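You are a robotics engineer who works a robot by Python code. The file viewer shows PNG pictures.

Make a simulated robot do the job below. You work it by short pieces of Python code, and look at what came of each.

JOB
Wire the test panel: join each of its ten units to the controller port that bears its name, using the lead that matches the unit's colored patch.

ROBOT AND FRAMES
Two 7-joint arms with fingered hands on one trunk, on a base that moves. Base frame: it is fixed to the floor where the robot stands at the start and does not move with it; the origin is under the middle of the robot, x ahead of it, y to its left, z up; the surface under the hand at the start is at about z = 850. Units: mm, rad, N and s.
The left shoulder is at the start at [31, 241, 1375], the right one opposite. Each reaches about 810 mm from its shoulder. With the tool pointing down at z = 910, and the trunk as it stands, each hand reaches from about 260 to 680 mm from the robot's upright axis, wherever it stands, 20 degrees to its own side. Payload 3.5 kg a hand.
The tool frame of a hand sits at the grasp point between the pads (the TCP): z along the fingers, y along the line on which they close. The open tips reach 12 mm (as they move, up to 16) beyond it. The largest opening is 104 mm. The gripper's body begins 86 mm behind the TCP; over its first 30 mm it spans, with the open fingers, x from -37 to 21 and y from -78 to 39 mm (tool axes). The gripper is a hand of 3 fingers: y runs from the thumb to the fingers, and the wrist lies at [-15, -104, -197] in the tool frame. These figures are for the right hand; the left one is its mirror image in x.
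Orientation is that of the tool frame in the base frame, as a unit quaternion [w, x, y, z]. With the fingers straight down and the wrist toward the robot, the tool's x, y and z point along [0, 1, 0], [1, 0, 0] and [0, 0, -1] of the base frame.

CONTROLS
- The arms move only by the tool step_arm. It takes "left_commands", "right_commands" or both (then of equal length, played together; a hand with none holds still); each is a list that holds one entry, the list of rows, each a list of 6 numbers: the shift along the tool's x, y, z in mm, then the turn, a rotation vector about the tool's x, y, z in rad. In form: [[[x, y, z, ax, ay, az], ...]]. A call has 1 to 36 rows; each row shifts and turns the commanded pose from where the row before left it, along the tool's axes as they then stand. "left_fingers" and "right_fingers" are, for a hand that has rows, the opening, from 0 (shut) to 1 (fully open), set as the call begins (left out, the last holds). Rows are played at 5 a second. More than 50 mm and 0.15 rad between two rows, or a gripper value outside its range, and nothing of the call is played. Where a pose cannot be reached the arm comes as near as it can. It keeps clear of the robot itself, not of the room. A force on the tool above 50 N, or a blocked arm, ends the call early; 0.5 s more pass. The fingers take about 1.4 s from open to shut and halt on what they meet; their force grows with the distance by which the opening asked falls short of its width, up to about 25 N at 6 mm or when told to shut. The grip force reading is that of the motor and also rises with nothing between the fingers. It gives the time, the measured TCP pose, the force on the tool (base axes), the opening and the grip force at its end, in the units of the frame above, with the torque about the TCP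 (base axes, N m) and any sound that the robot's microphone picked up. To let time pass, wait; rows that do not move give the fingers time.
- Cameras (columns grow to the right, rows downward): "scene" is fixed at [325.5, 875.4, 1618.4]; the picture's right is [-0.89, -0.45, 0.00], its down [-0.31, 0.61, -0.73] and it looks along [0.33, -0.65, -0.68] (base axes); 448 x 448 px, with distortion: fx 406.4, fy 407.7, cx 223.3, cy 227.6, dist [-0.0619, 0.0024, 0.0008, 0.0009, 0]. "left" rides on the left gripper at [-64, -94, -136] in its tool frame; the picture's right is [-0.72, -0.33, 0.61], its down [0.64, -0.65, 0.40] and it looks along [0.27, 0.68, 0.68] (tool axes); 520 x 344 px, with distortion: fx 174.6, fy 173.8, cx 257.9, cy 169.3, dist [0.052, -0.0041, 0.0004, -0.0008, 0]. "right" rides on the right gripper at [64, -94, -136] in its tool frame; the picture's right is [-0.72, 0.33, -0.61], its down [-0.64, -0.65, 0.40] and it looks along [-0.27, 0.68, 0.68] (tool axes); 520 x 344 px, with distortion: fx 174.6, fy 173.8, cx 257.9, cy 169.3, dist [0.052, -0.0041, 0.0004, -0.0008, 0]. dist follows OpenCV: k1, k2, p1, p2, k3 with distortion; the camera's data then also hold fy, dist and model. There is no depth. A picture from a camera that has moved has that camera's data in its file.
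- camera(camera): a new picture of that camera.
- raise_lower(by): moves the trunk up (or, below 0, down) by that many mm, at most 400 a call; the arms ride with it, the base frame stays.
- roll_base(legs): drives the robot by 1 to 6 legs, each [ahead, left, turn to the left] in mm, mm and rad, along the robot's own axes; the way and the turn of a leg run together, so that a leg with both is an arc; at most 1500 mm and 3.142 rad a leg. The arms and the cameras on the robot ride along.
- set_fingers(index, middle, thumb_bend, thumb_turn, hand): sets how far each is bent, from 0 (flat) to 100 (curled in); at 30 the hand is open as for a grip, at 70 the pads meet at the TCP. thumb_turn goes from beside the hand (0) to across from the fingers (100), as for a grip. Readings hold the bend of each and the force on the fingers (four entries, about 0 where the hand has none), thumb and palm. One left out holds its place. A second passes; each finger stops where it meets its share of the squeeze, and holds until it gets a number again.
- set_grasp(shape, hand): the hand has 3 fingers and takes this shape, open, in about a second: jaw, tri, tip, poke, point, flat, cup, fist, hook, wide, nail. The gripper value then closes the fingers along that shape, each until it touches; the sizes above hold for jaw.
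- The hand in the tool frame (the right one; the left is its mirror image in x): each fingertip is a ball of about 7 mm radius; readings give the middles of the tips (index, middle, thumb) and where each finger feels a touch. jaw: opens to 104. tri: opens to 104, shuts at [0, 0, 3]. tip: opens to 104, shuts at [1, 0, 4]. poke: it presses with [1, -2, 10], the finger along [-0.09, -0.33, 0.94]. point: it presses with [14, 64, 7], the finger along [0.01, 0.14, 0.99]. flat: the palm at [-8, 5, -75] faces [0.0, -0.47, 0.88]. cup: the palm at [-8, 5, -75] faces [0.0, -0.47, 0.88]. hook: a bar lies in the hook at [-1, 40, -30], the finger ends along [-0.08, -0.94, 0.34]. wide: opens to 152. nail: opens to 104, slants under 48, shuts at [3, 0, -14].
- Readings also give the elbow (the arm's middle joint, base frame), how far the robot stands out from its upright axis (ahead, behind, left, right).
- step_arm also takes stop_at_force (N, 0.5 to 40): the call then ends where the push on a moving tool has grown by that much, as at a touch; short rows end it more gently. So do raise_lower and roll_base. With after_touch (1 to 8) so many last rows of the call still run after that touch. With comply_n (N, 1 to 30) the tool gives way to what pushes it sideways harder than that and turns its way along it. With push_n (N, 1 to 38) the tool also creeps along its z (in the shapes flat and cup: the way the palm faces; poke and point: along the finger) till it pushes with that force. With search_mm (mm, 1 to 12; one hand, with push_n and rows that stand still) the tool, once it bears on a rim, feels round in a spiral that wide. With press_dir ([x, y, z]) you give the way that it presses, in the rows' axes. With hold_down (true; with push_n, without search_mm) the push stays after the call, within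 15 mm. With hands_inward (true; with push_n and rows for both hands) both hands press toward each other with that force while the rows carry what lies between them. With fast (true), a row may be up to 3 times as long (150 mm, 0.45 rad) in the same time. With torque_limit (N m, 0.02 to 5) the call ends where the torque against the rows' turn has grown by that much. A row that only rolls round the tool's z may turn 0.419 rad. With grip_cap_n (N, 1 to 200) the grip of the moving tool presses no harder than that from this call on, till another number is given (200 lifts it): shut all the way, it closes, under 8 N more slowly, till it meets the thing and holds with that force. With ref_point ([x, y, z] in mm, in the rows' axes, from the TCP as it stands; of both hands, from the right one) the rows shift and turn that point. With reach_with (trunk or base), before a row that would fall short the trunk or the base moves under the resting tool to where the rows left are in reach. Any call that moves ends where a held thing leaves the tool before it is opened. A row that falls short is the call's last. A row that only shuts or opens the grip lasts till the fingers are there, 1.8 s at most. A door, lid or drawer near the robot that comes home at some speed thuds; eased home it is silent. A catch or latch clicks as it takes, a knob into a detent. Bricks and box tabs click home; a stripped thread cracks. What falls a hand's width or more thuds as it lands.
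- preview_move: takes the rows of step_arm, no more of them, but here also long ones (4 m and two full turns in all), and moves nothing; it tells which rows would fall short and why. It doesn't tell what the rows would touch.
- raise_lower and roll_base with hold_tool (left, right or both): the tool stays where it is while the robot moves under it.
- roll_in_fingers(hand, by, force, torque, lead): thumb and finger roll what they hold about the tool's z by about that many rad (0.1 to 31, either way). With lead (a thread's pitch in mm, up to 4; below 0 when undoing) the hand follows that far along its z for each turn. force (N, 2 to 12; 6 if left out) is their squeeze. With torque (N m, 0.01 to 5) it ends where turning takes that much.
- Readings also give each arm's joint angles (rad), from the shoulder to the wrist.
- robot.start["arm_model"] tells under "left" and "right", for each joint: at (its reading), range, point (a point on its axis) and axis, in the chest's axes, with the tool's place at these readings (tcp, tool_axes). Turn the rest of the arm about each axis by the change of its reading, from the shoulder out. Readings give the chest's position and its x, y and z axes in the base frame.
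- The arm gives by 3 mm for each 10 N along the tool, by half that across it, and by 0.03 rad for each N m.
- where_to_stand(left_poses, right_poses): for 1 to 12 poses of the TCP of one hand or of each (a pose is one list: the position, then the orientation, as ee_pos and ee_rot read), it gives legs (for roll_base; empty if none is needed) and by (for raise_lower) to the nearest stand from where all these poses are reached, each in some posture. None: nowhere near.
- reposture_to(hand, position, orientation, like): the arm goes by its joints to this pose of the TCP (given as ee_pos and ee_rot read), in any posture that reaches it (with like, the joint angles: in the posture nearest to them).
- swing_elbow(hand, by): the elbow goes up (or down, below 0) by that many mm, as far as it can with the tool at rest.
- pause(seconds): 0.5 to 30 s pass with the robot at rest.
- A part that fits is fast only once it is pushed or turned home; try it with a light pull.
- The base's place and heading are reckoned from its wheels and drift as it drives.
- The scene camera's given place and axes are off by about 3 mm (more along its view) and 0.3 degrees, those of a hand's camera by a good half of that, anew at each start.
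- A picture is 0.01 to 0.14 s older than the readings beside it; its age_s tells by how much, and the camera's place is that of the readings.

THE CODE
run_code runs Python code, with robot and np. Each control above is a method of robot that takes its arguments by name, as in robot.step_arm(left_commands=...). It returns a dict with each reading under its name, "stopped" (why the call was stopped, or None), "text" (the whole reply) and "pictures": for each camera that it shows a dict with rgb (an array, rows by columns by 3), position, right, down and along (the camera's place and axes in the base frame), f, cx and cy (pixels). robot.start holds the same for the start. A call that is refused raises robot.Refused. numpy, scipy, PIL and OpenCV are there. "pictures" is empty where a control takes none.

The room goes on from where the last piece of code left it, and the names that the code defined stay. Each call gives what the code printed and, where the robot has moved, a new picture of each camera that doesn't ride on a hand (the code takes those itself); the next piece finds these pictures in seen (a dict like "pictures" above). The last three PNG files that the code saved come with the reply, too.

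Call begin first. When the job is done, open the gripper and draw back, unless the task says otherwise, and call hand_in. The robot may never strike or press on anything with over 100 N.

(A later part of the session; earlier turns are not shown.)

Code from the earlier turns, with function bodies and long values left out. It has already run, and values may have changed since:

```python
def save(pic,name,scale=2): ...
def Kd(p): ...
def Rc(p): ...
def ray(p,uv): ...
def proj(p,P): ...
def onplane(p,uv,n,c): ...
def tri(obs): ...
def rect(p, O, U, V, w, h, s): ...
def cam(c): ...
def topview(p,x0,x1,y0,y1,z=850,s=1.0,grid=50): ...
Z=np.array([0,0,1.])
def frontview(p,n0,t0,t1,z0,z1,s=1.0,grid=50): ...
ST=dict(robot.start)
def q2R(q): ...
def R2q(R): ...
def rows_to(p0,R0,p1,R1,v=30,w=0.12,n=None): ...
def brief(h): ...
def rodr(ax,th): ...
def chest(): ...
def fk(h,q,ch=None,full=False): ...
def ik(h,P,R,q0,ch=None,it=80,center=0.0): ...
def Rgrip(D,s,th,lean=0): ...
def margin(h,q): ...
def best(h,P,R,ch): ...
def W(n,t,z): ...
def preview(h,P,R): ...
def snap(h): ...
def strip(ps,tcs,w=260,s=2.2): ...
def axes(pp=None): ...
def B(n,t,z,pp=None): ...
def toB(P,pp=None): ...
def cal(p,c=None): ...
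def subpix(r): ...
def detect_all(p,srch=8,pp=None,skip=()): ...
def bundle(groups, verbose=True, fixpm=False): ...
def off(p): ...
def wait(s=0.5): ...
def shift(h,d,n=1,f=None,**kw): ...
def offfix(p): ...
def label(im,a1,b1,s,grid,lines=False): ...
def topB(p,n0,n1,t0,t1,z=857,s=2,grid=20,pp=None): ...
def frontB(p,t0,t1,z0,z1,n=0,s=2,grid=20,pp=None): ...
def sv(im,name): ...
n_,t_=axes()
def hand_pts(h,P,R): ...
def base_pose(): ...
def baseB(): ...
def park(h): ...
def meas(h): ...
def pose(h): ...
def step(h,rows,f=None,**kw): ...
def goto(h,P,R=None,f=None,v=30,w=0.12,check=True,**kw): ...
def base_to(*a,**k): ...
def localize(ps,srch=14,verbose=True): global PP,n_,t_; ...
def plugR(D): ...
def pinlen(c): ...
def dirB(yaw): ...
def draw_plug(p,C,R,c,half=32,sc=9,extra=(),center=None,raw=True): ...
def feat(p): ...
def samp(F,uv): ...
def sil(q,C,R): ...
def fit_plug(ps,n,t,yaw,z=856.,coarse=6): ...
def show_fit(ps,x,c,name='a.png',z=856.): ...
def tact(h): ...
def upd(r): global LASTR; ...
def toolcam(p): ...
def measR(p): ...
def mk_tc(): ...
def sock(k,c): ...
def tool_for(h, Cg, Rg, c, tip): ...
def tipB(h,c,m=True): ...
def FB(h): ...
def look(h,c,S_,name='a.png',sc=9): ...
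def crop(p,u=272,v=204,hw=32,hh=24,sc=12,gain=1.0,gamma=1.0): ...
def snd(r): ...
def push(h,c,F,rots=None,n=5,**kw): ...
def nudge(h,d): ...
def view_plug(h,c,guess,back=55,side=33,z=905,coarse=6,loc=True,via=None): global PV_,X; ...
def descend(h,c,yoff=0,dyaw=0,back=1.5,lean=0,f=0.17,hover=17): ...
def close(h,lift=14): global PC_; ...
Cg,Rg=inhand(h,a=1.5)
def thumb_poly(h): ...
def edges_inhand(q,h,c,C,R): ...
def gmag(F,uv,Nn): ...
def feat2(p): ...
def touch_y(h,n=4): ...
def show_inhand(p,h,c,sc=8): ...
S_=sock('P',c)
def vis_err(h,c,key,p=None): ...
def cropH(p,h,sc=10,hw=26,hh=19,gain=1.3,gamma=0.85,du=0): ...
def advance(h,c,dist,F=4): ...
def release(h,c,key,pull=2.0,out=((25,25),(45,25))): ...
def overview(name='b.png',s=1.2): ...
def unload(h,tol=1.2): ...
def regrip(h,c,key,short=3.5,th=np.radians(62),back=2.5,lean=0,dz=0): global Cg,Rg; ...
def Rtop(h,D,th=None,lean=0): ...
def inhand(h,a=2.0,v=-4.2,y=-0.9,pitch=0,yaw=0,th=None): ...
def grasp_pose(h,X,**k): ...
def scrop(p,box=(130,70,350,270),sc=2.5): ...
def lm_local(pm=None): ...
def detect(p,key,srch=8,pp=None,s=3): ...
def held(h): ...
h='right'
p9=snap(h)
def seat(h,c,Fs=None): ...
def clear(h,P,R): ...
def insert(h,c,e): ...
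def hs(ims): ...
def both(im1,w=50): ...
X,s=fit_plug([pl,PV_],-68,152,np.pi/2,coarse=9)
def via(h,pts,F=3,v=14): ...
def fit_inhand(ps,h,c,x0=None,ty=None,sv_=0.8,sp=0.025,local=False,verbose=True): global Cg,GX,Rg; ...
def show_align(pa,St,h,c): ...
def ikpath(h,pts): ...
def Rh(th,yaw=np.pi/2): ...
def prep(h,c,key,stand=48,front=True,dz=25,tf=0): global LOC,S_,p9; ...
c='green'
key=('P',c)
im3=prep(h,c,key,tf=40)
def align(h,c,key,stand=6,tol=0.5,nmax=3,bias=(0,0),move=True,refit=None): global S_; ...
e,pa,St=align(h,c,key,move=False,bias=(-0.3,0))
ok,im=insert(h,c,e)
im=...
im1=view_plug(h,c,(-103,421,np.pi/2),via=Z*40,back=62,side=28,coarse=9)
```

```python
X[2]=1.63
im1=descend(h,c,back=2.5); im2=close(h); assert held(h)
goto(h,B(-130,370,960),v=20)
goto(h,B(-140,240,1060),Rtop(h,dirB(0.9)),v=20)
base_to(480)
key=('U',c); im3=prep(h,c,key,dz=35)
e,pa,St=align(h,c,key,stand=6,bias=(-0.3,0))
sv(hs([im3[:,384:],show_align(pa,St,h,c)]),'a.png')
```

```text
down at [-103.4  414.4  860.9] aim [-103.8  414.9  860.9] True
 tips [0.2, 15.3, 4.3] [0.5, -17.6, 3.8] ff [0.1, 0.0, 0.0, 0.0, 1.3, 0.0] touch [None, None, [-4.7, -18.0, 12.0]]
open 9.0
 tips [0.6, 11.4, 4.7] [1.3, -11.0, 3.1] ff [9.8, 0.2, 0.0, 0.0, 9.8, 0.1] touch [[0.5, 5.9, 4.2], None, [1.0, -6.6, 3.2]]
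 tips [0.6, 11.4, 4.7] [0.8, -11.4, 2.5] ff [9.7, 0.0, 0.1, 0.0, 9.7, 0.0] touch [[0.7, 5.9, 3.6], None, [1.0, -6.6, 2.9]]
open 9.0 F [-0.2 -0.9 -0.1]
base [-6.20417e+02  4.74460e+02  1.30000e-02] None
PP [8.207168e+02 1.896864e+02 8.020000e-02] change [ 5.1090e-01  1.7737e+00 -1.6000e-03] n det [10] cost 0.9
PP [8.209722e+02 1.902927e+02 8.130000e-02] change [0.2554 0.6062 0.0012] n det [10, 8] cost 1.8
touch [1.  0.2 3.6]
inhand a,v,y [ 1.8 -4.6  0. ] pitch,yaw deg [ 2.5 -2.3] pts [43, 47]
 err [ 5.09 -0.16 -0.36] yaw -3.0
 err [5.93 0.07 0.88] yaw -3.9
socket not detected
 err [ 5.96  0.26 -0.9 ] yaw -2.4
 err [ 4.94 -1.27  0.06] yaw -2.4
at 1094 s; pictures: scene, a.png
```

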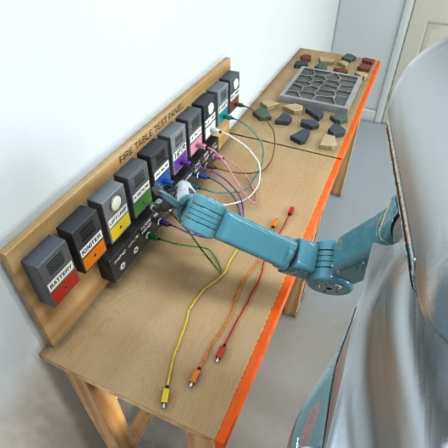

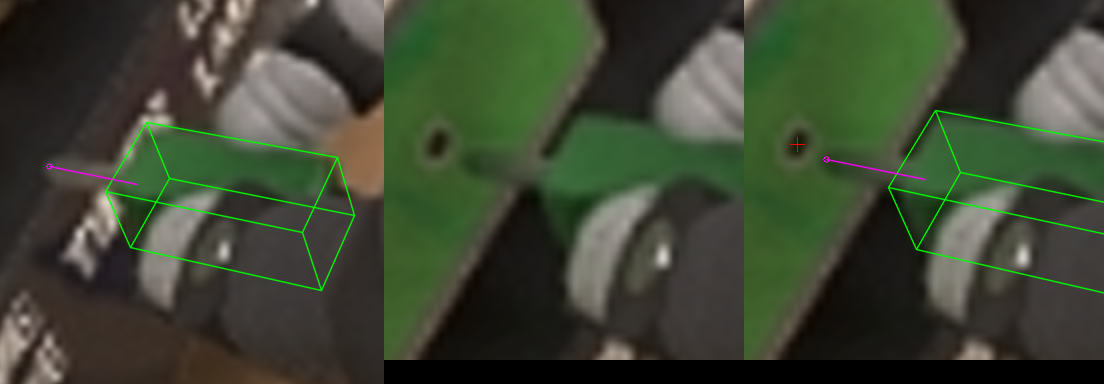

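```python
shift(h,t_*(-1.4))
ok,im=insert(h,c,e)
if ok:
    im=release(h,c,key); goto(h,B(-220,180,1110),Rgrip(t_,1,0)); q1=snap(h); save(q1,'b.png',1.5)
sv(im,'a.png')
```

```text
advance: tip [ 5.3 -0.1 -1.4] F [-0.7 -1.5 -0.3] ff 11.8 True []
depth 5.7
push 9 [8.6 0.7 1.3] [-4.2 -1.2 -0.2] 24.1 [] None
push 14 [ 9.6 -0.9  1.1] [-11.1  -2.    0.3] 25.8 [] None
push 17 [14.  -1.3  0.1] [-13.5  -2.2  -0.1] 27.1 [] None
push 19 [17.6 -1.5  0.8] [-16.   -2.6   0.6] 27.1 ['heard: snap'] None
 tips [1.1, 10.9, 3.9] [-1.4, -9.0, 2.1] ff [27.1, 0.0, 0.0, 0.0, 24.0, 0.1] touch [[-0.1, 7.8, 3.9], None, [-2.3, -4.3, 2.3]]
push 15 [17.4 -1.5  0.7] [-16.   -2.8   0.6] 26.5 [] None
snapped True
pull [ 3.2 -0.6 -0. ] tip [13.7 -2.5 -1.2]
at 1124 s; pictures: scene, b.png, a.png
```

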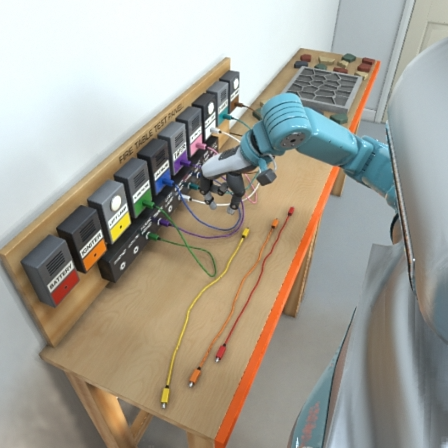

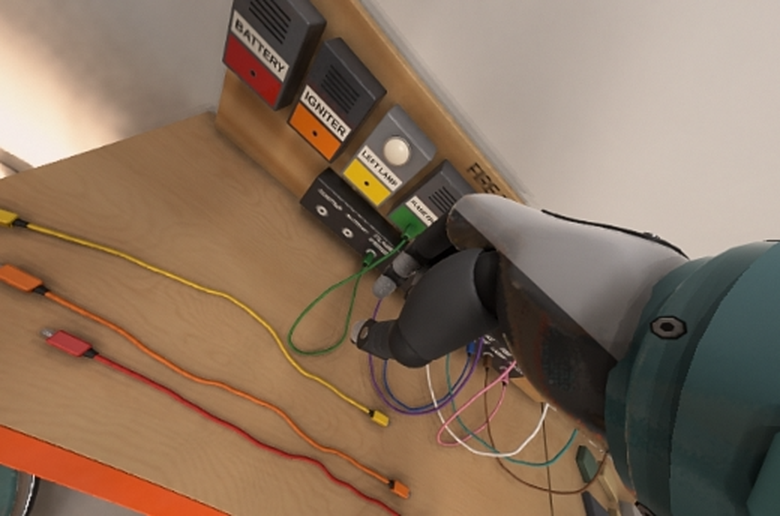

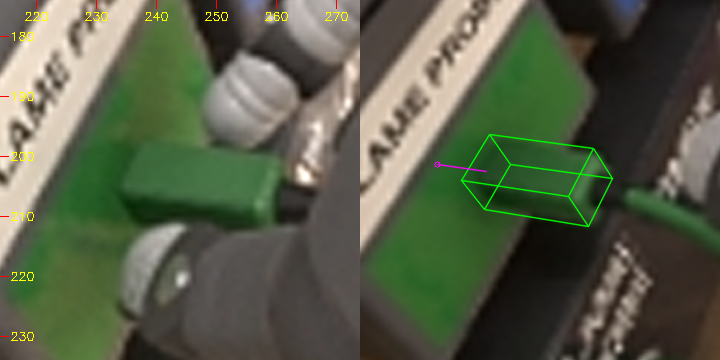

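```python
base_to(520); c='red'
goto(h,B(-200,300,1020),Rh(35),f=0.17); pl=snap(h); localize([pl],srch=20)
im1=view_plug(h,c,(-287,335,np.pi/2),via=Z*40,back=62,side=24,coarse=9,loc=False)
sv(both(im1),'a.png'); print(ST['right_joint angles'],toB(ST['right_elbow']))
```

```text
base [-6.20326e+02  5.20535e+02  1.90000e-02] None
PP [8.199256e+02 1.877629e+02 7.960000e-02] change [-1.0466e+00 -2.5297e+00 -1.7000e-03] n det [4] cost 0.0
goto error 4.6 0.005
red plug [-285.783  334.172    1.523] score 0.573
[-0.529, 0.527, 0.318, 2.0, 1.628, -0.897, -0.096] [-689.26101543  126.34829895 1051.        ]
at 1130 s; pictures: scene, a.png
```

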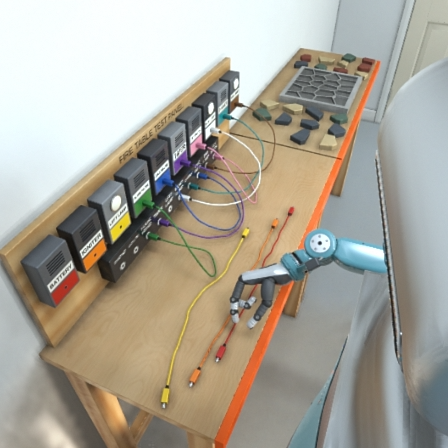

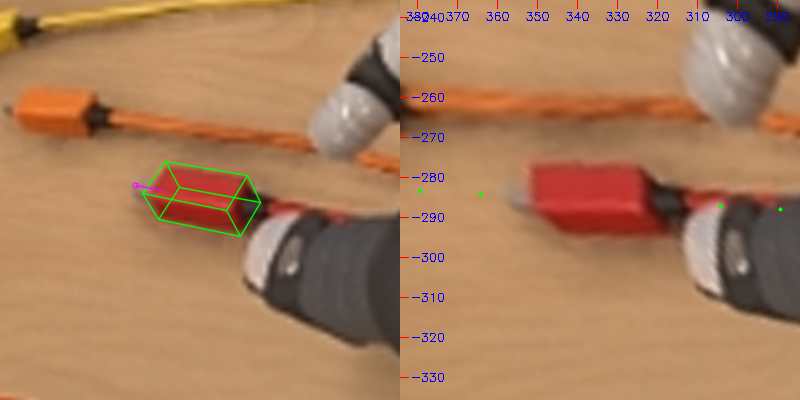

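```python
X[2]=1.555
im1=descend(h,c,back=2.5,yoff=-0.3); im2=close(h); assert held(h)
ok=via(h,[(B(-308,400,885),Rh(55)),(B(-312,478,885),None)],v=12); assert ok
goto(h,B(-290,455,990),v=15)
goto(h,B(-170,340,1020),Rh(55,1.1),v=15)
key=('P',c); im3=prep(h,c,key,tf=50)
e,pa,St=align(h,c,key,stand=8,bias=(-0.3,0))
sv(hs([im3[:,384:],show_align(pa,St,h,c)]),'a.png')
```

```text
down at [-286.2  328.6  861. ] aim [-285.8  328.6  860.9] True
 tips [-0.4, 15.0, 4.2] [0.0, -17.4, 3.0] ff [0.0, 0.0, 0.1, 0.1, 0.9, 0.0] touch [None, None, [-5.1, -17.9, 10.7]]
open 9.3
 tips [0.5, 10.3, 3.4] [0.7, -12.4, 3.3] ff [9.5, 0.0, 0.0, 0.1, 9.9, 0.1] touch [[1.0, 4.6, 3.4], None, [0.5, -7.5, 2.5]]
 tips [0.5, 10.3, 3.4] [0.2, -12.0, 2.5] ff [9.5, 0.1, 0.0, 0.0, 9.5, 0.0] touch [[1.2, 4.9, 3.3], None, [1.8, -6.2, 3.3]]
open 9.3 F [ 0.2  0.2 -0.7]
PP [8.202836e+02 1.893224e+02 7.990000e-02] change [3.5800e-01 1.5595e+00 3.0000e-04] n det [11] cost 0.6
PP [8.203801e+02 1.894018e+02 7.980000e-02] change [ 0.0965  0.0794 -0.0001] n det [11, 12, 11] cost 3.8
touch [ 1.2 -1.1  3.1]
inhand a,v,y [ 0.8 -4.2 -1.1] pitch,yaw deg [ 2.3 -0.8] pts [36, 36, 36]
 err [ 6.47 -1.73 -0.12] yaw -0.8
 err [ 6.36  0.82 -0.68] yaw -0.8
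 err [6.58 0.67 0.17] yaw -0.8
at 1166 s; pictures: scene, a.png
```

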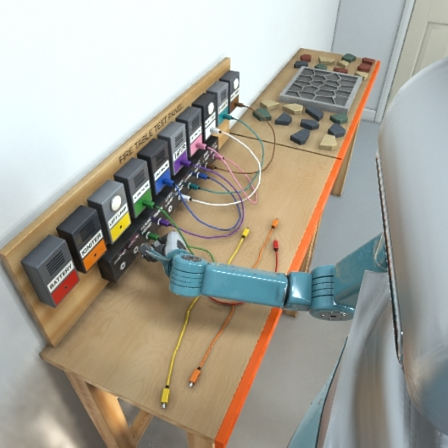

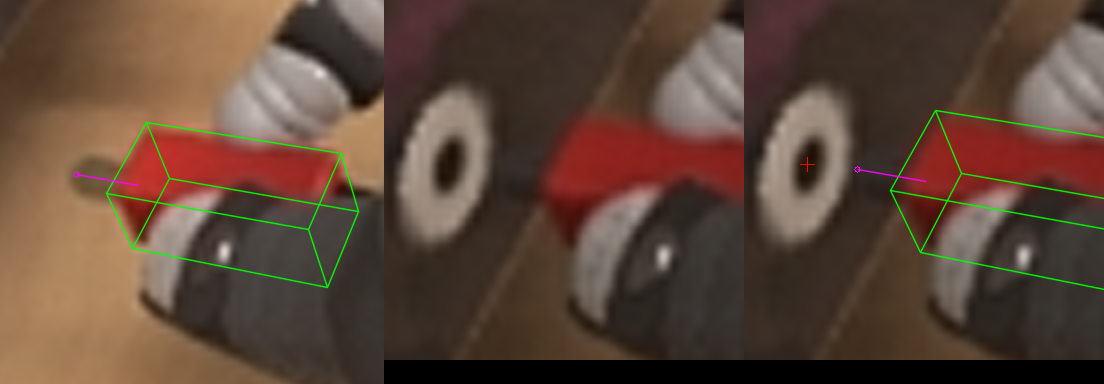

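```python
ok,im=insert(h,c,e)
if ok:
    im=release(h,c,key,out=((25,20),(35,20))); shift(h,t_*70+Z*40,n=5,stop_at_force=4); goto(h,B(-220,120,1120),Rgrip(t_,1,0)); q1=snap(h); save(q1,'b.png',1.5)
sv(im,'a.png')
```

```text
advance: tip [ 1.7 -1.2 -1.6] F [-1.1 -0.3 -0.2] ff 10.4 True []
depth 2.0
push 5 [ 4.2 -3.3 -1. ] [-3.4  0.2  0.3] 23.1 [] None
push 9 [ 4.7 -1.7 -1.3] [-6.9  0.1  0.9] 23.6 [] None
push 14 [ 8.5 -1.7 -1.1] [-9.3  0.6  0.9] 23.2 ['heard: snap'] None
 tips [1.8, 9.0, 4.2] [-0.2, -10.7, 1.6] ff [23.2, 0.0, 0.0, 0.1, 24.7, 0.1] touch [[1.0, 6.2, 3.0], None, [1.5, -6.0, 2.8]]
push 15 [10.4 -1.3 -1.8] [-11.8   1.5   0.9] 23.1 [] None
snapped True
pull [ 5.1  0.8 -1.3] tip [ 7.4 -1.7 -1.6]
at 1195 s; pictures: scene, b.png, a.png
```

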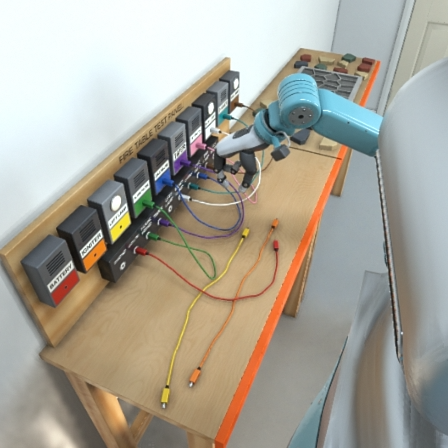

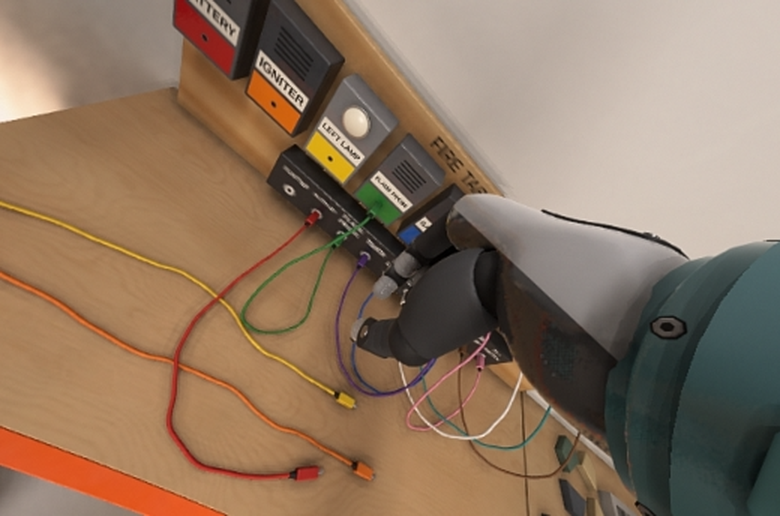

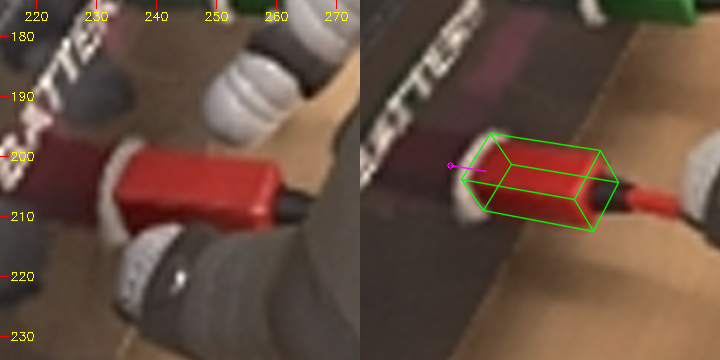

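```python
g=toB(onplane(cal(q1),np.array([[305,473],[322,470],[290,475]])/1.5,Z,856)); print(np.round(g,1)); yaw0=np.arctan2(g[1,1]-g[2,1],g[1,0]-g[2,0]); print(yaw0)
park('right'); base_to(-230)
h='left'
goto(h,B(-230,60,1060),Rtop(h,-t_,np.radians(35)),f=0.17); pl=snap(h); localize([pl],srch=20)
im1=view_plug(h,c,(g[0,0],g[0,1],yaw0),via=Z*50,back=62,side=24,coarse=9,loc=False)
sv(both(im1),'a.png'); print(ST['left_joint angles'],toB(ST['left_elbow']))
```

```text
[[-293.5   -9.5  856. ]
 [-283.5  -30.2  856. ]
 [-301.2    7.8  856. ]]
-1.1347717933336374
base [-6.19059e+02 -2.27177e+02 -1.70000e-02] None
PP [8.278036e+02 1.977278e+02 8.130000e-02] change [7.4235e+00 8.3260e+00 1.5000e-03] n det [3] cost 0.4
red plug [-291.815  -10.386   -1.111] score 0.623
[-0.756, 0.225, 0.422, 2.208, 1.361, -0.656, 0.105] [-774.00415238   90.59443443 1062.6       ]
at 1205 s; pictures: scene, a.png
```

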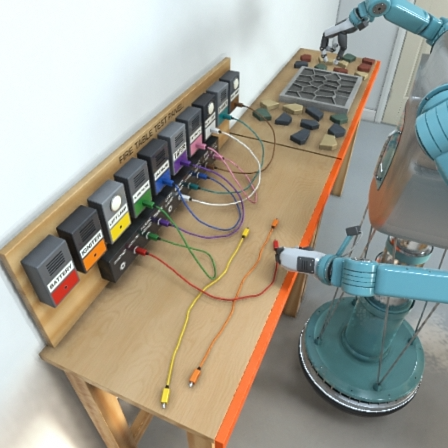

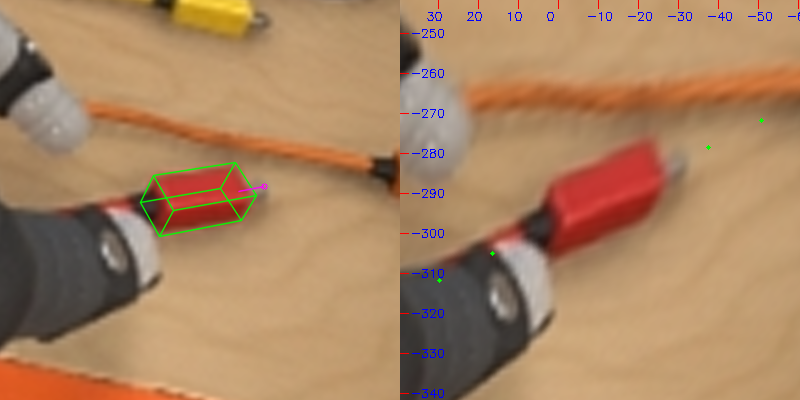

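```python
X[2]=-1.135
im1=descend(h,c,back=2.5); im2=close(h); assert held(h)
goto(h,B(-295,20,950),v=20)
goto(h,B(-275,170,1070),v=20); s1=snap('scene')
goto(h,B(-215,250,1090),v=20)
base_to(-70,stop_at_force=5)
goto(h,B(-150,400,1085),Rtop(h,dirB(-0.85)),v=20)
base_to(70,hold_tool='left'); print(np.round(toB(pose(h)[0])))
key=('U',c); im3=prep(h,c,key,dz=25)
e,pa,St=align(h,c,key,stand=6)
sv(hs([im3[:,384:],show_align(pa,St,h,c)]),'a.png')
```

```text
down at [-293.3   -5.5  861. ] aim [-293.2   -5.   860.9] True
 tips [-0.5, 15.4, 2.6] [-0.7, -17.6, 3.0] ff [0.1, 0.0, 0.0, 0.0, 1.1, 0.1] touch [None, None, [4.9, -18.4, 11.5]]
open 6.9
 tips [-1.3, 10.8, 4.0] [-2.1, -9.0, 3.1] ff [11.2, 0.1, 0.1, 0.0, 11.1, 0.0] touch [[-1.2, 6.6, 4.2], None, [-1.5, -4.6, 2.8]]
 tips [-1.3, 10.8, 4.0] [-2.1, -9.0, 3.1] ff [11.0, 0.0, 0.0, 0.0, 11.0, 0.0] touch [[-1.0, 7.1, 4.3], None, [-0.4, -5.3, 2.9]]
open 6.8 F [0.2 0.4 1.3]
base [-6.22537e+02 -7.24380e+01  6.00000e-03] None
base [-6.2033e+02  6.9251e+01  4.0000e-03] None
[-150.  400. 1084.]
PP [8.230427e+02 1.985347e+02 8.350000e-02] change [-4.7609e+00  8.0690e-01  2.3000e-03] n det [7] cost 0.7
PP [8.228086e+02 1.989915e+02 8.520000e-02] change [-0.2341  0.4568  0.0017] n det [7, 2] cost 1.2
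touch [-1.3  1.   3.4]
inhand a,v,y [-0.6 -2.3  1.4] pitch,yaw deg [1.2 0.8] pts [32, 35]
 err [ 8.1  -0.58  1.3 ] yaw 1.2
 err [7.86 0.36 0.91] yaw 1.8
 err [ 7.25 -0.17 -0.18] yaw 1.8
at 1239 s; pictures: scene, a.png
```

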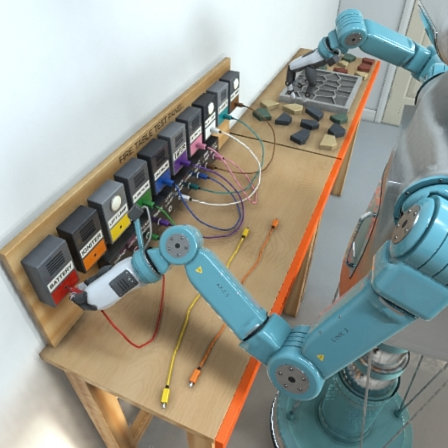

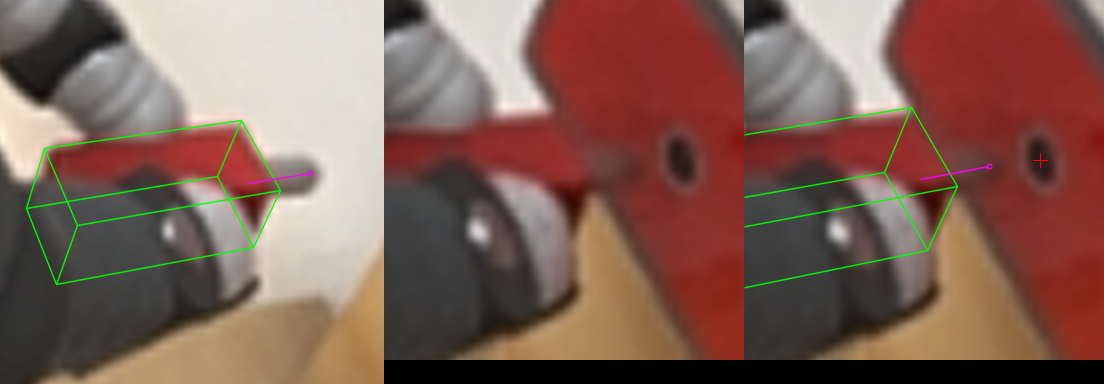

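```python
ok,im=insert(h,c,e)
if ok:
    im=release(h,c,key); goto(h,B(-220,400,1110),Rgrip(t_,1,0)); q1=snap(h); save(q1,'b.png',1.5)
sv(im,'a.png')
```

```text
advance: tip [3.3 0.4 2.6] F [-0.9 -0.1 -0.3] ff 11.7 True []
depth 3.1
push 5 [ 4.5 -1.3  1.5] [-2.8 -0.4 -0.1] 24.7 [] None
push 9 [6.9 0.1 2.6] [-6.2 -0.4  0.5] 25.9 [] None
push 14 [9.  1.6 2.7] [-11.2  -0.4   1. ] 26.1 [] None
push 17 [10.7  1.8  2.4] [-11.3  -0.4   0.7] 26.1 ['heard: snap'] None
 tips [-1.9, 11.0, 3.8] [-0.6, -8.6, 1.8] ff [26.1, 0.0, 0.0, 0.0, 26.8, 0.1] touch [[0.5, 8.1, 4.5], None, [-0.1, -3.8, 3.0]]
push 15 [10.9  1.8  2.3] [-14.4  -0.5   0.6] 26.2 [] None
snapped True
pull [ 2.7  0.7 -1.1] tip [8.  1.3 1.2]
at 1266 s; pictures: scene, b.png, a.png
```

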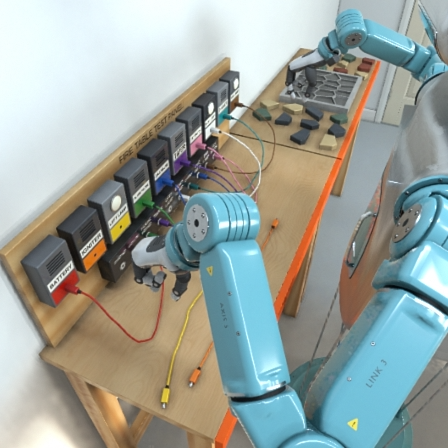

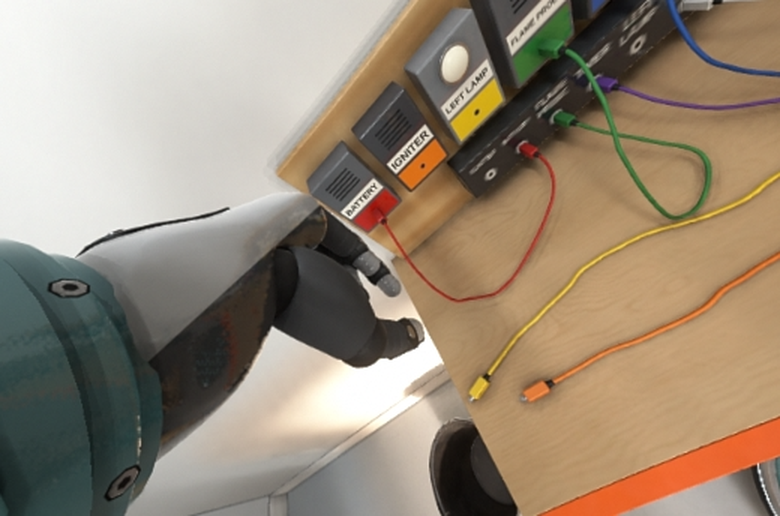

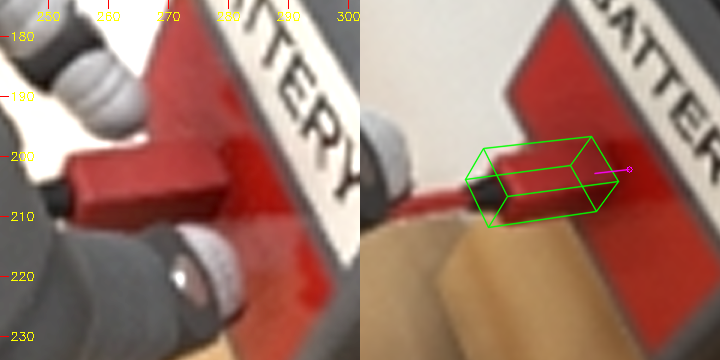

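```python
park('left'); base_to(530); h='right'; c='orange'
goto(h,B(-210,300,1030),Rh(35),f=0.17); pl=snap(h); localize([pl],srch=20)
im1=view_plug(h,c,(-262,403,np.pi/2),via=Z*60,back=62,side=24,coarse=9,loc=False)
sv(both(im1),'a.png')
```

```text
base [-6.20811e+02  5.15037e+02  1.10000e-02] None
PP [8.271532e+02 1.977276e+02 8.840000e-02] change [ 4.3447e+00 -1.2638e+00  3.1000e-03] n det [3] cost 0.3
orange plug [-259.395  403.044    1.592] score 0.41
at 1274 s; pictures: scene, a.png
```

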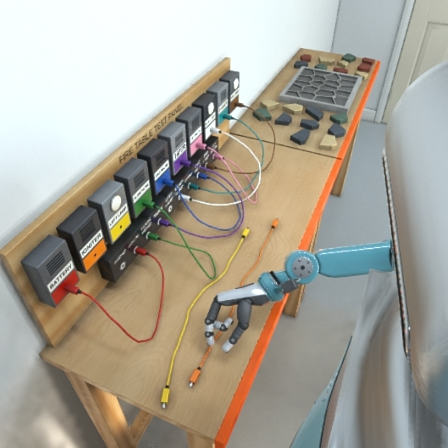

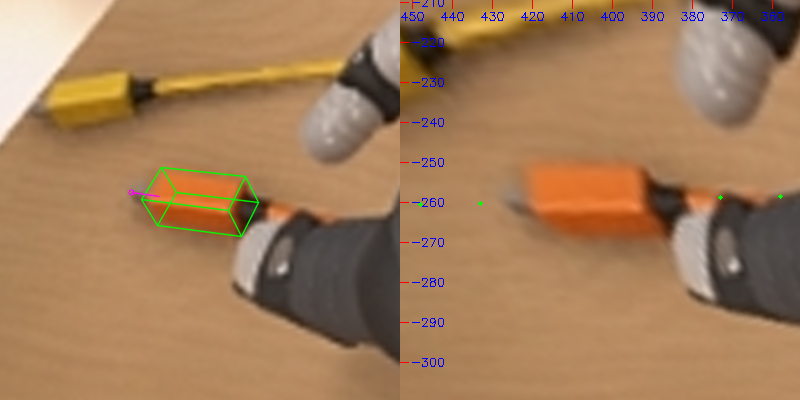

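```python
X[2]=1.57
im1=descend(h,c,back=2.5); im2=close(h); assert held(h)
ok=via(h,[(B(-275,462,888),Rh(55))],v=12); assert ok
goto(h,B(-260,440,990),v=15)
goto(h,B(-170,330,1030),Rh(55,1.1),v=15)
base_to(555)
key=('P',c); im3=prep(h,c,key,tf=15,dz=35)
e,pa,St=align(h,c,key,stand=8,bias=(-0.3,0))
sv(hs([im3[:,384:],show_align(pa,St,h,c)]),'a.png')
```

```text
down at [-257.7  396.8  860.9] aim [-259.   397.5  860.9] True
 tips [0.2, 15.8, 3.7] [0.1, -17.4, 3.2] ff [0.0, 0.1, 0.0, 0.0, 1.2, 0.0] touch [None, None, [-4.8, -18.7, 11.8]]
open 7.9
 tips [0.1, 10.7, 4.1] [1.1, -11.6, 3.5] ff [9.7, 0.0, 0.0, 0.0, 10.1, 0.0] touch [[1.7, 5.8, 4.1], None, [0.8, -7.3, 3.7]]
 tips [0.1, 10.7, 4.1] [1.1, -11.6, 3.5] ff [9.8, 0.0, 0.1, 0.1, 9.7, 0.0] touch [[0.9, 6.2, 3.5], None, [0.9, -6.2, 3.4]]
open 7.9 F [-0.3  0.4 -0.7]
base [-6.21268e+02  5.55274e+02  1.10000e-02] None
PP [8.302020e+02 1.979431e+02 9.170000e-02] change [3.0488 0.2155 0.0034] n det [8] cost 0.5
PP [8.303702e+02 1.985661e+02 9.230000e-02] change [1.682e-01 6.229e-01 6.000e-04] n det [8, 11, 11] cost 5.2
touch [1.1 0.2 3.4]
inhand a,v,y [ 1.8 -4.9  0. ] pitch,yaw deg [2.1 0.3] pts [35, 35, 35]
 err [ 7.67 -0.91  0.45] yaw 0.3
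 err [ 7.27 -0.11 -0.44] yaw 0.3
 err [ 6.77  0.86 -0.34] yaw 0.3
 err [ 7.11 -0.18  0.21] yaw 0.3
at 1305 s; pictures: scene, a.png
```

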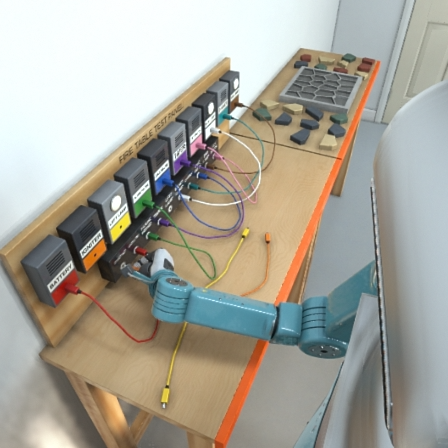

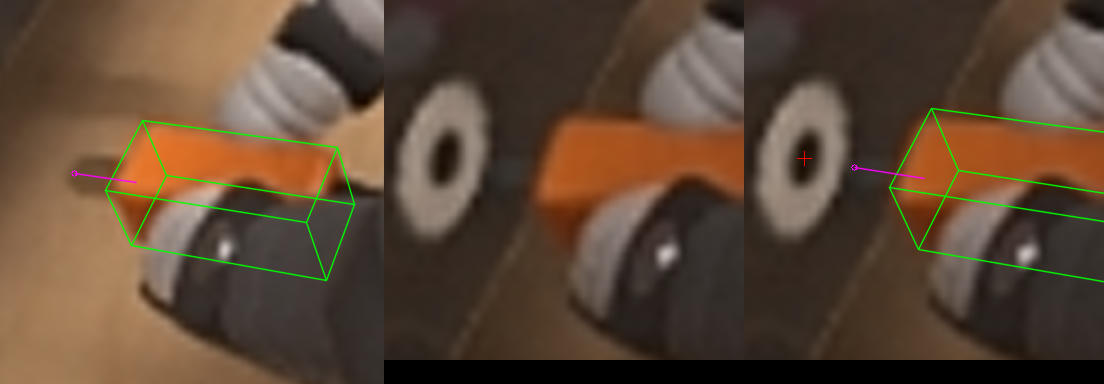

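```python
ok,im=insert(h,c,e)
if ok:
    im=release(h,c,key,out=((25,25),(35,35))); shift(h,-n_*40+Z*60,n=5,stop_at_force=4); goto(h,B(-220,150,1120),Rgrip(t_,1,0)); q1=snap(h); save(q1,'b.png',1.5)
sv(im,'a.png')
```

```text
advance: tip [-0.5 -0.4 -1.4] F [-0.7 -0.3 -0.8] ff 10.3 True []
depth 0.2
snapped False
at 1308 s; pictures: scene, a.png
```

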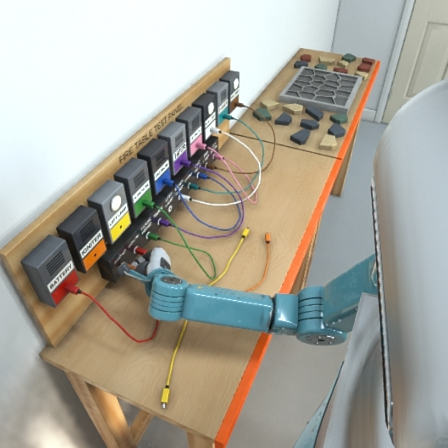

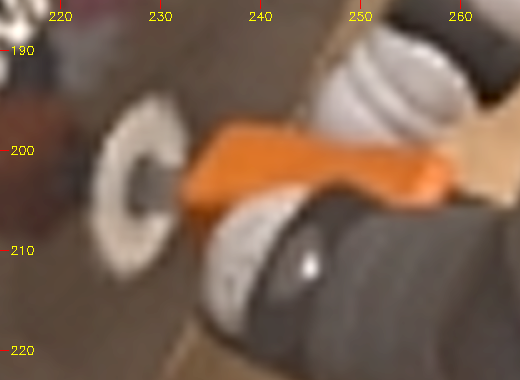

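```python
push(h,c,5,n=8); p=snap(h); ims=[cropH(p,h)]; ok=False
if (tipB(h,c)-toB(S_))[0]>2.3:
    ok=seat(h,c); tact(h); ims.append(cropH(snap(h),h))
    if ok:
        push(h,c,15,n=4)
        ims=[release(h,c,key,out=((25,25),(35,35)))]; shift(h,-n_*40+Z*60,n=5,stop_at_force=4); goto(h,B(-220,150,1120),Rgrip(t_,1,0)); q1=snap(h); save(q1,'b.png',1.5)
print(ok); sv(hs(ims),'a.png')
```

```text
push 5 [ 2.1 -0.7 -0.7] [-2.5 -0.1 -0.1] 22.7 [] None
False
at 1310 s; pictures: scene, a.png
```

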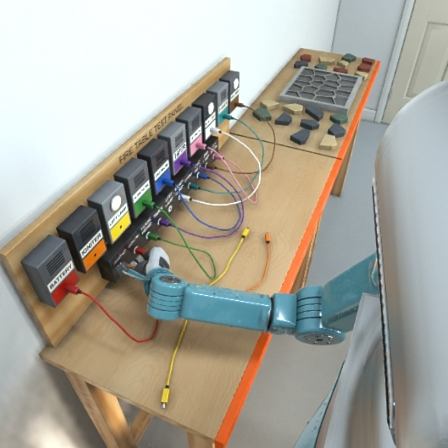

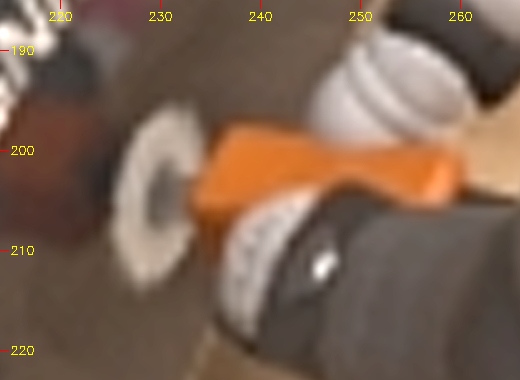

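```python
ok=seat(h,c); tact(h); ims=[cropH(snap(h),h)]
if ok:
    push(h,c,15,n=4)
    ims=[release(h,c,key,out=((25,25),(35,35)))]; shift(h,-n_*40+Z*60,n=5,stop_at_force=4); goto(h,B(-220,150,1120),Rgrip(t_,1,0)); q1=snap(h); save(q1,'b.png',1.5)
print(ok); sv(hs(ims),'a.png')
```

```text
push 9 [ 4.6 -1.7 -0.5] [-6.  -0.5  0.5] 23.9 [] None
push 14 [ 9.4 -2.4 -1.4] [-10.3  -1.2   1.4] 24.8 [] None
push 17 [10.8 -2.4 -1.3] [-14.4  -0.5   1. ] 25.2 ['heard: snap'] None
 tips [0.9, 10.3, 4.7] [1.0, -10.8, 1.4] ff [25.2, 0.0, 0.0, 0.0, 25.1, 0.1] touch [[0.5, 5.5, 4.8], None, [0.1, -5.9, 2.4]]
push 15 [10.8 -2.4 -1.5] [-15.8  -0.5   0.3] 25.0 [] None
pull [ 2.2  0.6 -0.5] tip [ 7.5 -2.  -3. ]
True
at 1336 s; pictures: scene, b.png, a.png
```

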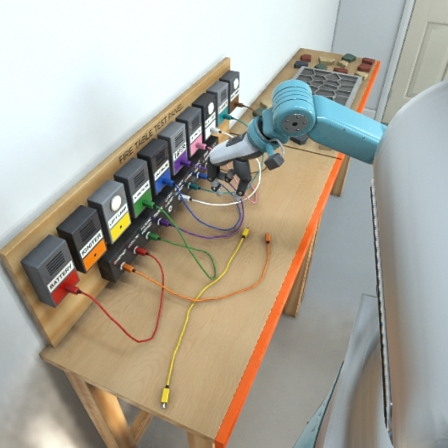

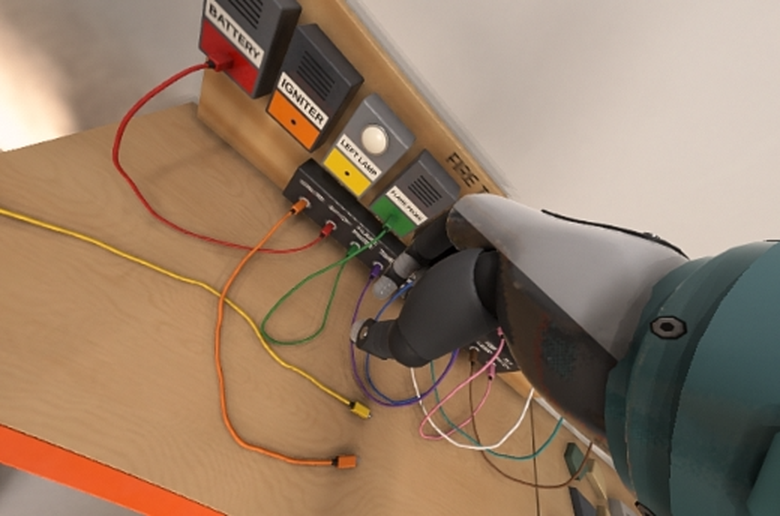

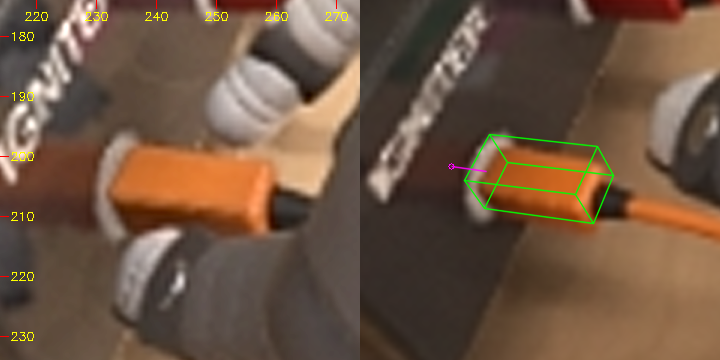

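```python
g=toB(onplane(cal(q1),np.array([[346,462],[360,461],[331,463]])/1.5,Z,856)); print(np.round(g,1)); yaw0=np.arctan2(g[1,1]-g[2,1],g[1,0]-g[2,0]); print(yaw0)
park('right'); base_to(-250)
h='left'
goto(h,B(-230,60,1060),Rtop(h,-t_,np.radians(35)),f=0.17); pl=snap(h); localize([pl],srch=20)
im1=view_plug(h,c,(g[0,0],g[0,1],yaw0),via=Z*50,back=62,side=24,coarse=9,loc=False)
sv(both(im1),'a.png'); print(ST['left_joint angles'],toB(ST['left_elbow']))
```

```text
[[-264.9  -29.8  856. ]
 [-256.1  -50.9  856. ]
 [-273.6   -8.5  856. ]]
-1.178562266206488
base [-6.21638e+02 -2.55146e+02 -3.00000e-03] None
PP [8.345365e+02 1.987273e+02 9.150000e-02] change [ 4.1663e+00  1.6120e-01 -9.0000e-04] n det [2] cost 0.1
orange plug [-263.556  -26.475   -1.176] score 0.411
[-0.614, 0.234, 0.414, 2.162, 1.29, -0.761, 0.159] [-741.75218957   68.80864255 1035.4       ]
at 1345 s; pictures: scene, a.png
```

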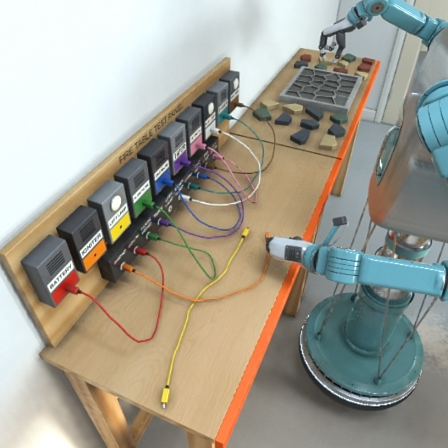

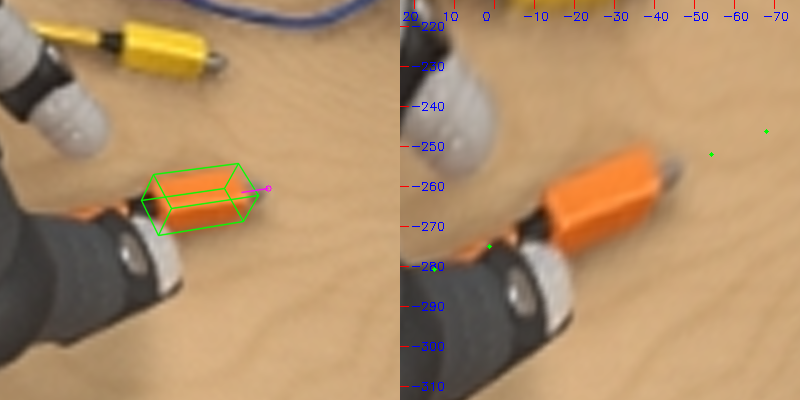

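```python
X[2]=-1.19
im1=descend(h,c,back=3.0); im2=close(h); assert held(h)
goto(h,B(-275,10,950),v=20)
goto(h,B(-265,160,1060),v=20)
base_to(-130,stop_at_force=5)
goto(h,B(-160,315,1090),Rtop(h,dirB(-0.85)),v=20)
base_to(-10,hold_tool='left'); print(np.round(toB(pose(h)[0])))
key=('U',c); im3=prep(h,c,key,dz=35)
e,pa,St=align(h,c,key,stand=6)
sv(hs([im3[:,384:],show_align(pa,St,h,c)]),'a.png')
```

```text
down at [-265.4  -20.7  860.1] aim [-264.9  -20.5  860.9] True
 tips [-0.5, 15.7, 3.4] [-0.3, -16.8, 3.0] ff [0.0, 0.1, 0.0, 0.0, 1.1, 0.1] touch [None, None, [4.7, -18.1, 11.2]]
open 9.5
 tips [-0.8, 11.1, 4.3] [-1.3, -10.8, 3.4] ff [9.3, 0.0, 0.0, 0.0, 9.7, 0.0] touch [[-1.8, 6.7, 4.0], None, [-0.3, -5.7, 2.8]]
 tips [-1.4, 10.9, 2.7] [-1.3, -10.8, 3.4] ff [9.7, 0.0, 0.0, 0.0, 9.7, 0.0] touch [[-1.3, 6.0, 2.9], None, [-0.9, -6.4, 2.9]]
open 9.6 F [-0.6 -0.2  0.6]
goto error 4.5 0.003
base [-6.22555e+02 -1.24988e+02 -4.00000e-03] None
base [-6.17067e+02 -1.04110e+01 -1.00000e-02] None
[-160.  317. 1091.]
PP [8.313819e+02 2.015953e+02 9.030000e-02] change [-3.1545e+00  2.8680e+00 -1.1000e-03] n det [7] cost 0.8
PP [8.316630e+02 2.006289e+02 9.050000e-02] change [ 2.811e-01 -9.664e-01  1.000e-04] n det [7, 3] cost 1.9
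touch [-1.  -0.1  2.8]
inhand a,v,y [ 1.2 -2.   0.1] pitch,yaw deg [1.4 3.1] pts [32, 34]
 err [ 6.83 -0.49  1.06] yaw 5.1
 err [ 6.09  0.15 -0.12] yaw 5.7
at 1376 s; pictures: scene, a.png
```

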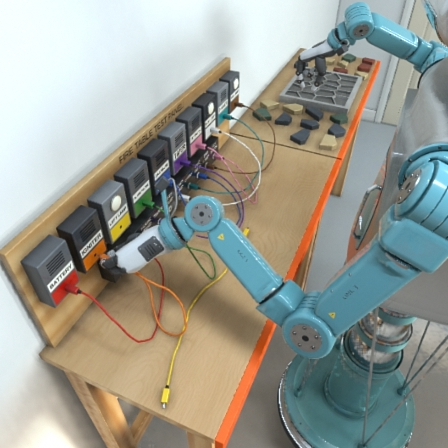

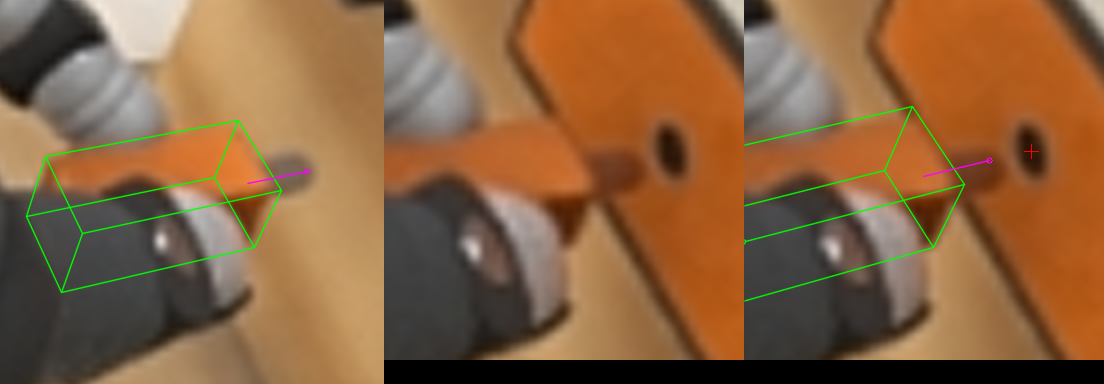

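```python
fit_inhand([p9,pa],h,c,x0=[2.5,-2.8,-0.1,0,0.02],local=True)
e,pa,St=align(h,c,key,stand=6,refit=False)
sv(show_align(pa,St,h,c),'a.png')
```

```text
inhand a,v,y [ 1.6 -2.8  0.6] pitch,yaw deg [0.3 4.7] pts [35, 32]
 err [ 5.87 -0.49 -0.84] yaw 4.7
 err [ 6.08 -0.24  0.2 ] yaw 4.7
at 1378 s; pictures: scene, a.png
```

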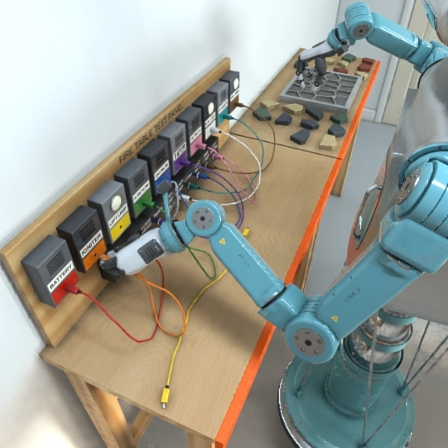

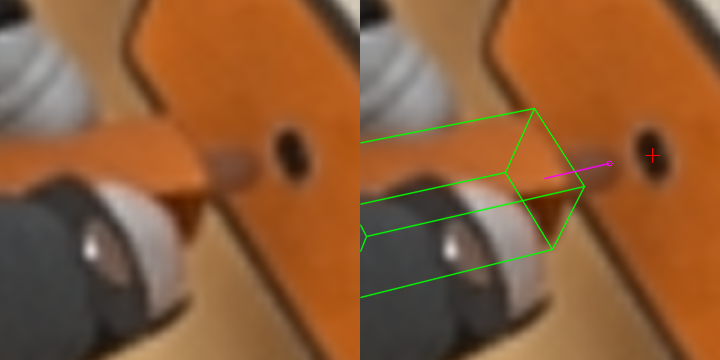

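```python
ok,im=insert(h,c,e)
if ok:
    im=release(h,c,key); goto(h,B(-220,350,1120),Rgrip(t_,1,0)); q1=snap(h); save(q1,'b.png',1.5)
sv(im,'a.png')
```

```text
advance: tip [3.8 1.9 0.6] F [-0.7  0.8 -0.4] ff 11.0 True []
depth 3.6
push 9 [6.2 1.2 0.9] [-4.7  1.   0.5] 24.6 [] None
push 14 [9.8 1.1 0.7] [-11.2   0.8   0.8] 24.4 [] None
push 17 [11.9  0.9  0.7] [-14.    0.1  -0.4] 23.4 ['heard: snap'] None
 tips [-0.9, 10.5, 3.3] [-0.4, -10.2, 1.6] ff [23.4, 0.0, 0.1, 0.0, 24.1, 0.0] touch [[-1.2, 5.4, 3.0], None, [0.5, -5.7, 2.1]]
push 15 [11.9  0.8  0.4] [-15.5  -0.6  -0.2] 23.9 [] None
snapped True
pull [ 2.6 -1.1 -0.8] tip [10.   0.2  0.5]
at 1404 s; pictures: scene, b.png, a.png
```

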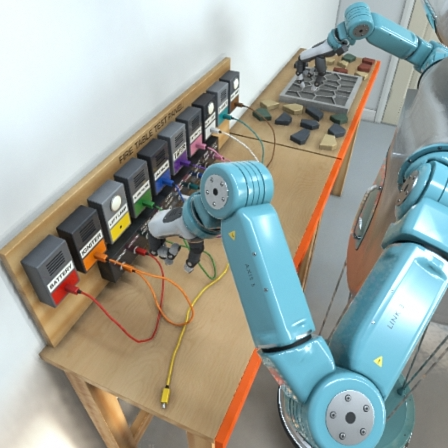

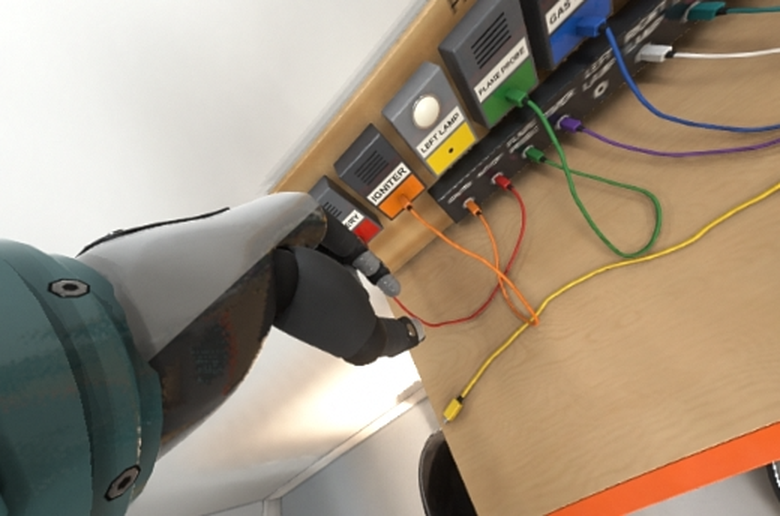

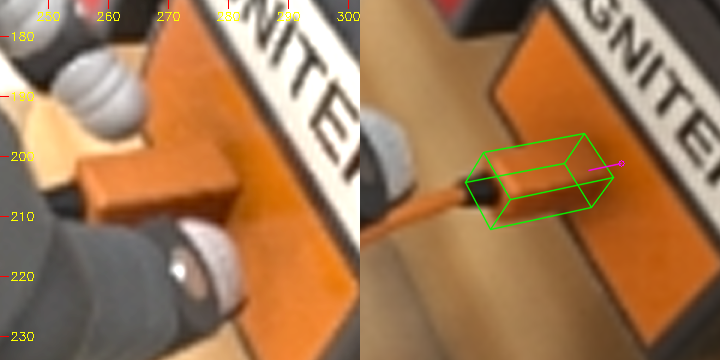

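```python
park('left'); base_to(520,n=-665); h='right'; c='yellow'
goto(h,B(-230,330,1050),Rh(35),f=0.17); pl=snap(h); localize([pl],srch=20)
im1=view_plug(h,c,(-226,466,1.85),via=Z*70,back=50,side=30,coarse=9,loc=False,z=915)
sv(both(im1),'a.png')
ikpath(h,[(B(-300,490,890),Rh(55)),(B(-300,560,1020),Rh(55)),(B(-270,540,1200),Rh(75)),(B(-255,510,1300),Rh(90)),(B(-250,470,1388),Rh(100)),(B(-250,425,1315),Rh(95)),(B(-245,365,1250),Rh(85)),(B(-220,270,1130),Rh(70))])
```

```text
base [-6.69954e+02  5.32973e+02 -1.50000e-02] None
PP [8.304351e+02 1.953978e+02 9.170000e-02] change [-1.2279e+00 -5.2311e+00  1.2000e-03] n det [2] cost 0.2
yellow plug [-229.068  461.98     1.924] score 0.31
[-300.  490.  890.] 0.0 0.0 margin 0.49 4 elbow [-643.  174.  999.]
[-300.  560. 1020.] 0.0 0.0 margin 0.18 4 elbow [-591.  236.  979.]
[-270.  540. 1200.] 0.0 0.0 margin 0.07 4 elbow [-486.  212. 1017.]
[-255.  510. 1300.] 0.0 0.0 margin 0.11 4 elbow [-450.  204. 1043.]
[-250.  470. 1388.] 0.0 0.0 margin 0.16 4 elbow [-415.  192. 1080.]
[-250.  425. 1315.] 0.0 0.0 margin 0.16 4 elbow [-487.  141. 1053.]
[-245.  365. 1250.] 0.0 0.0 margin 0.26 4 elbow [-542.   98. 1061.]
[-220.  270. 1130.] 0.0 0.0 margin 0.59 4 elbow [-577.   86. 1063.]
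at 1413 s; pictures: scene, a.png
```

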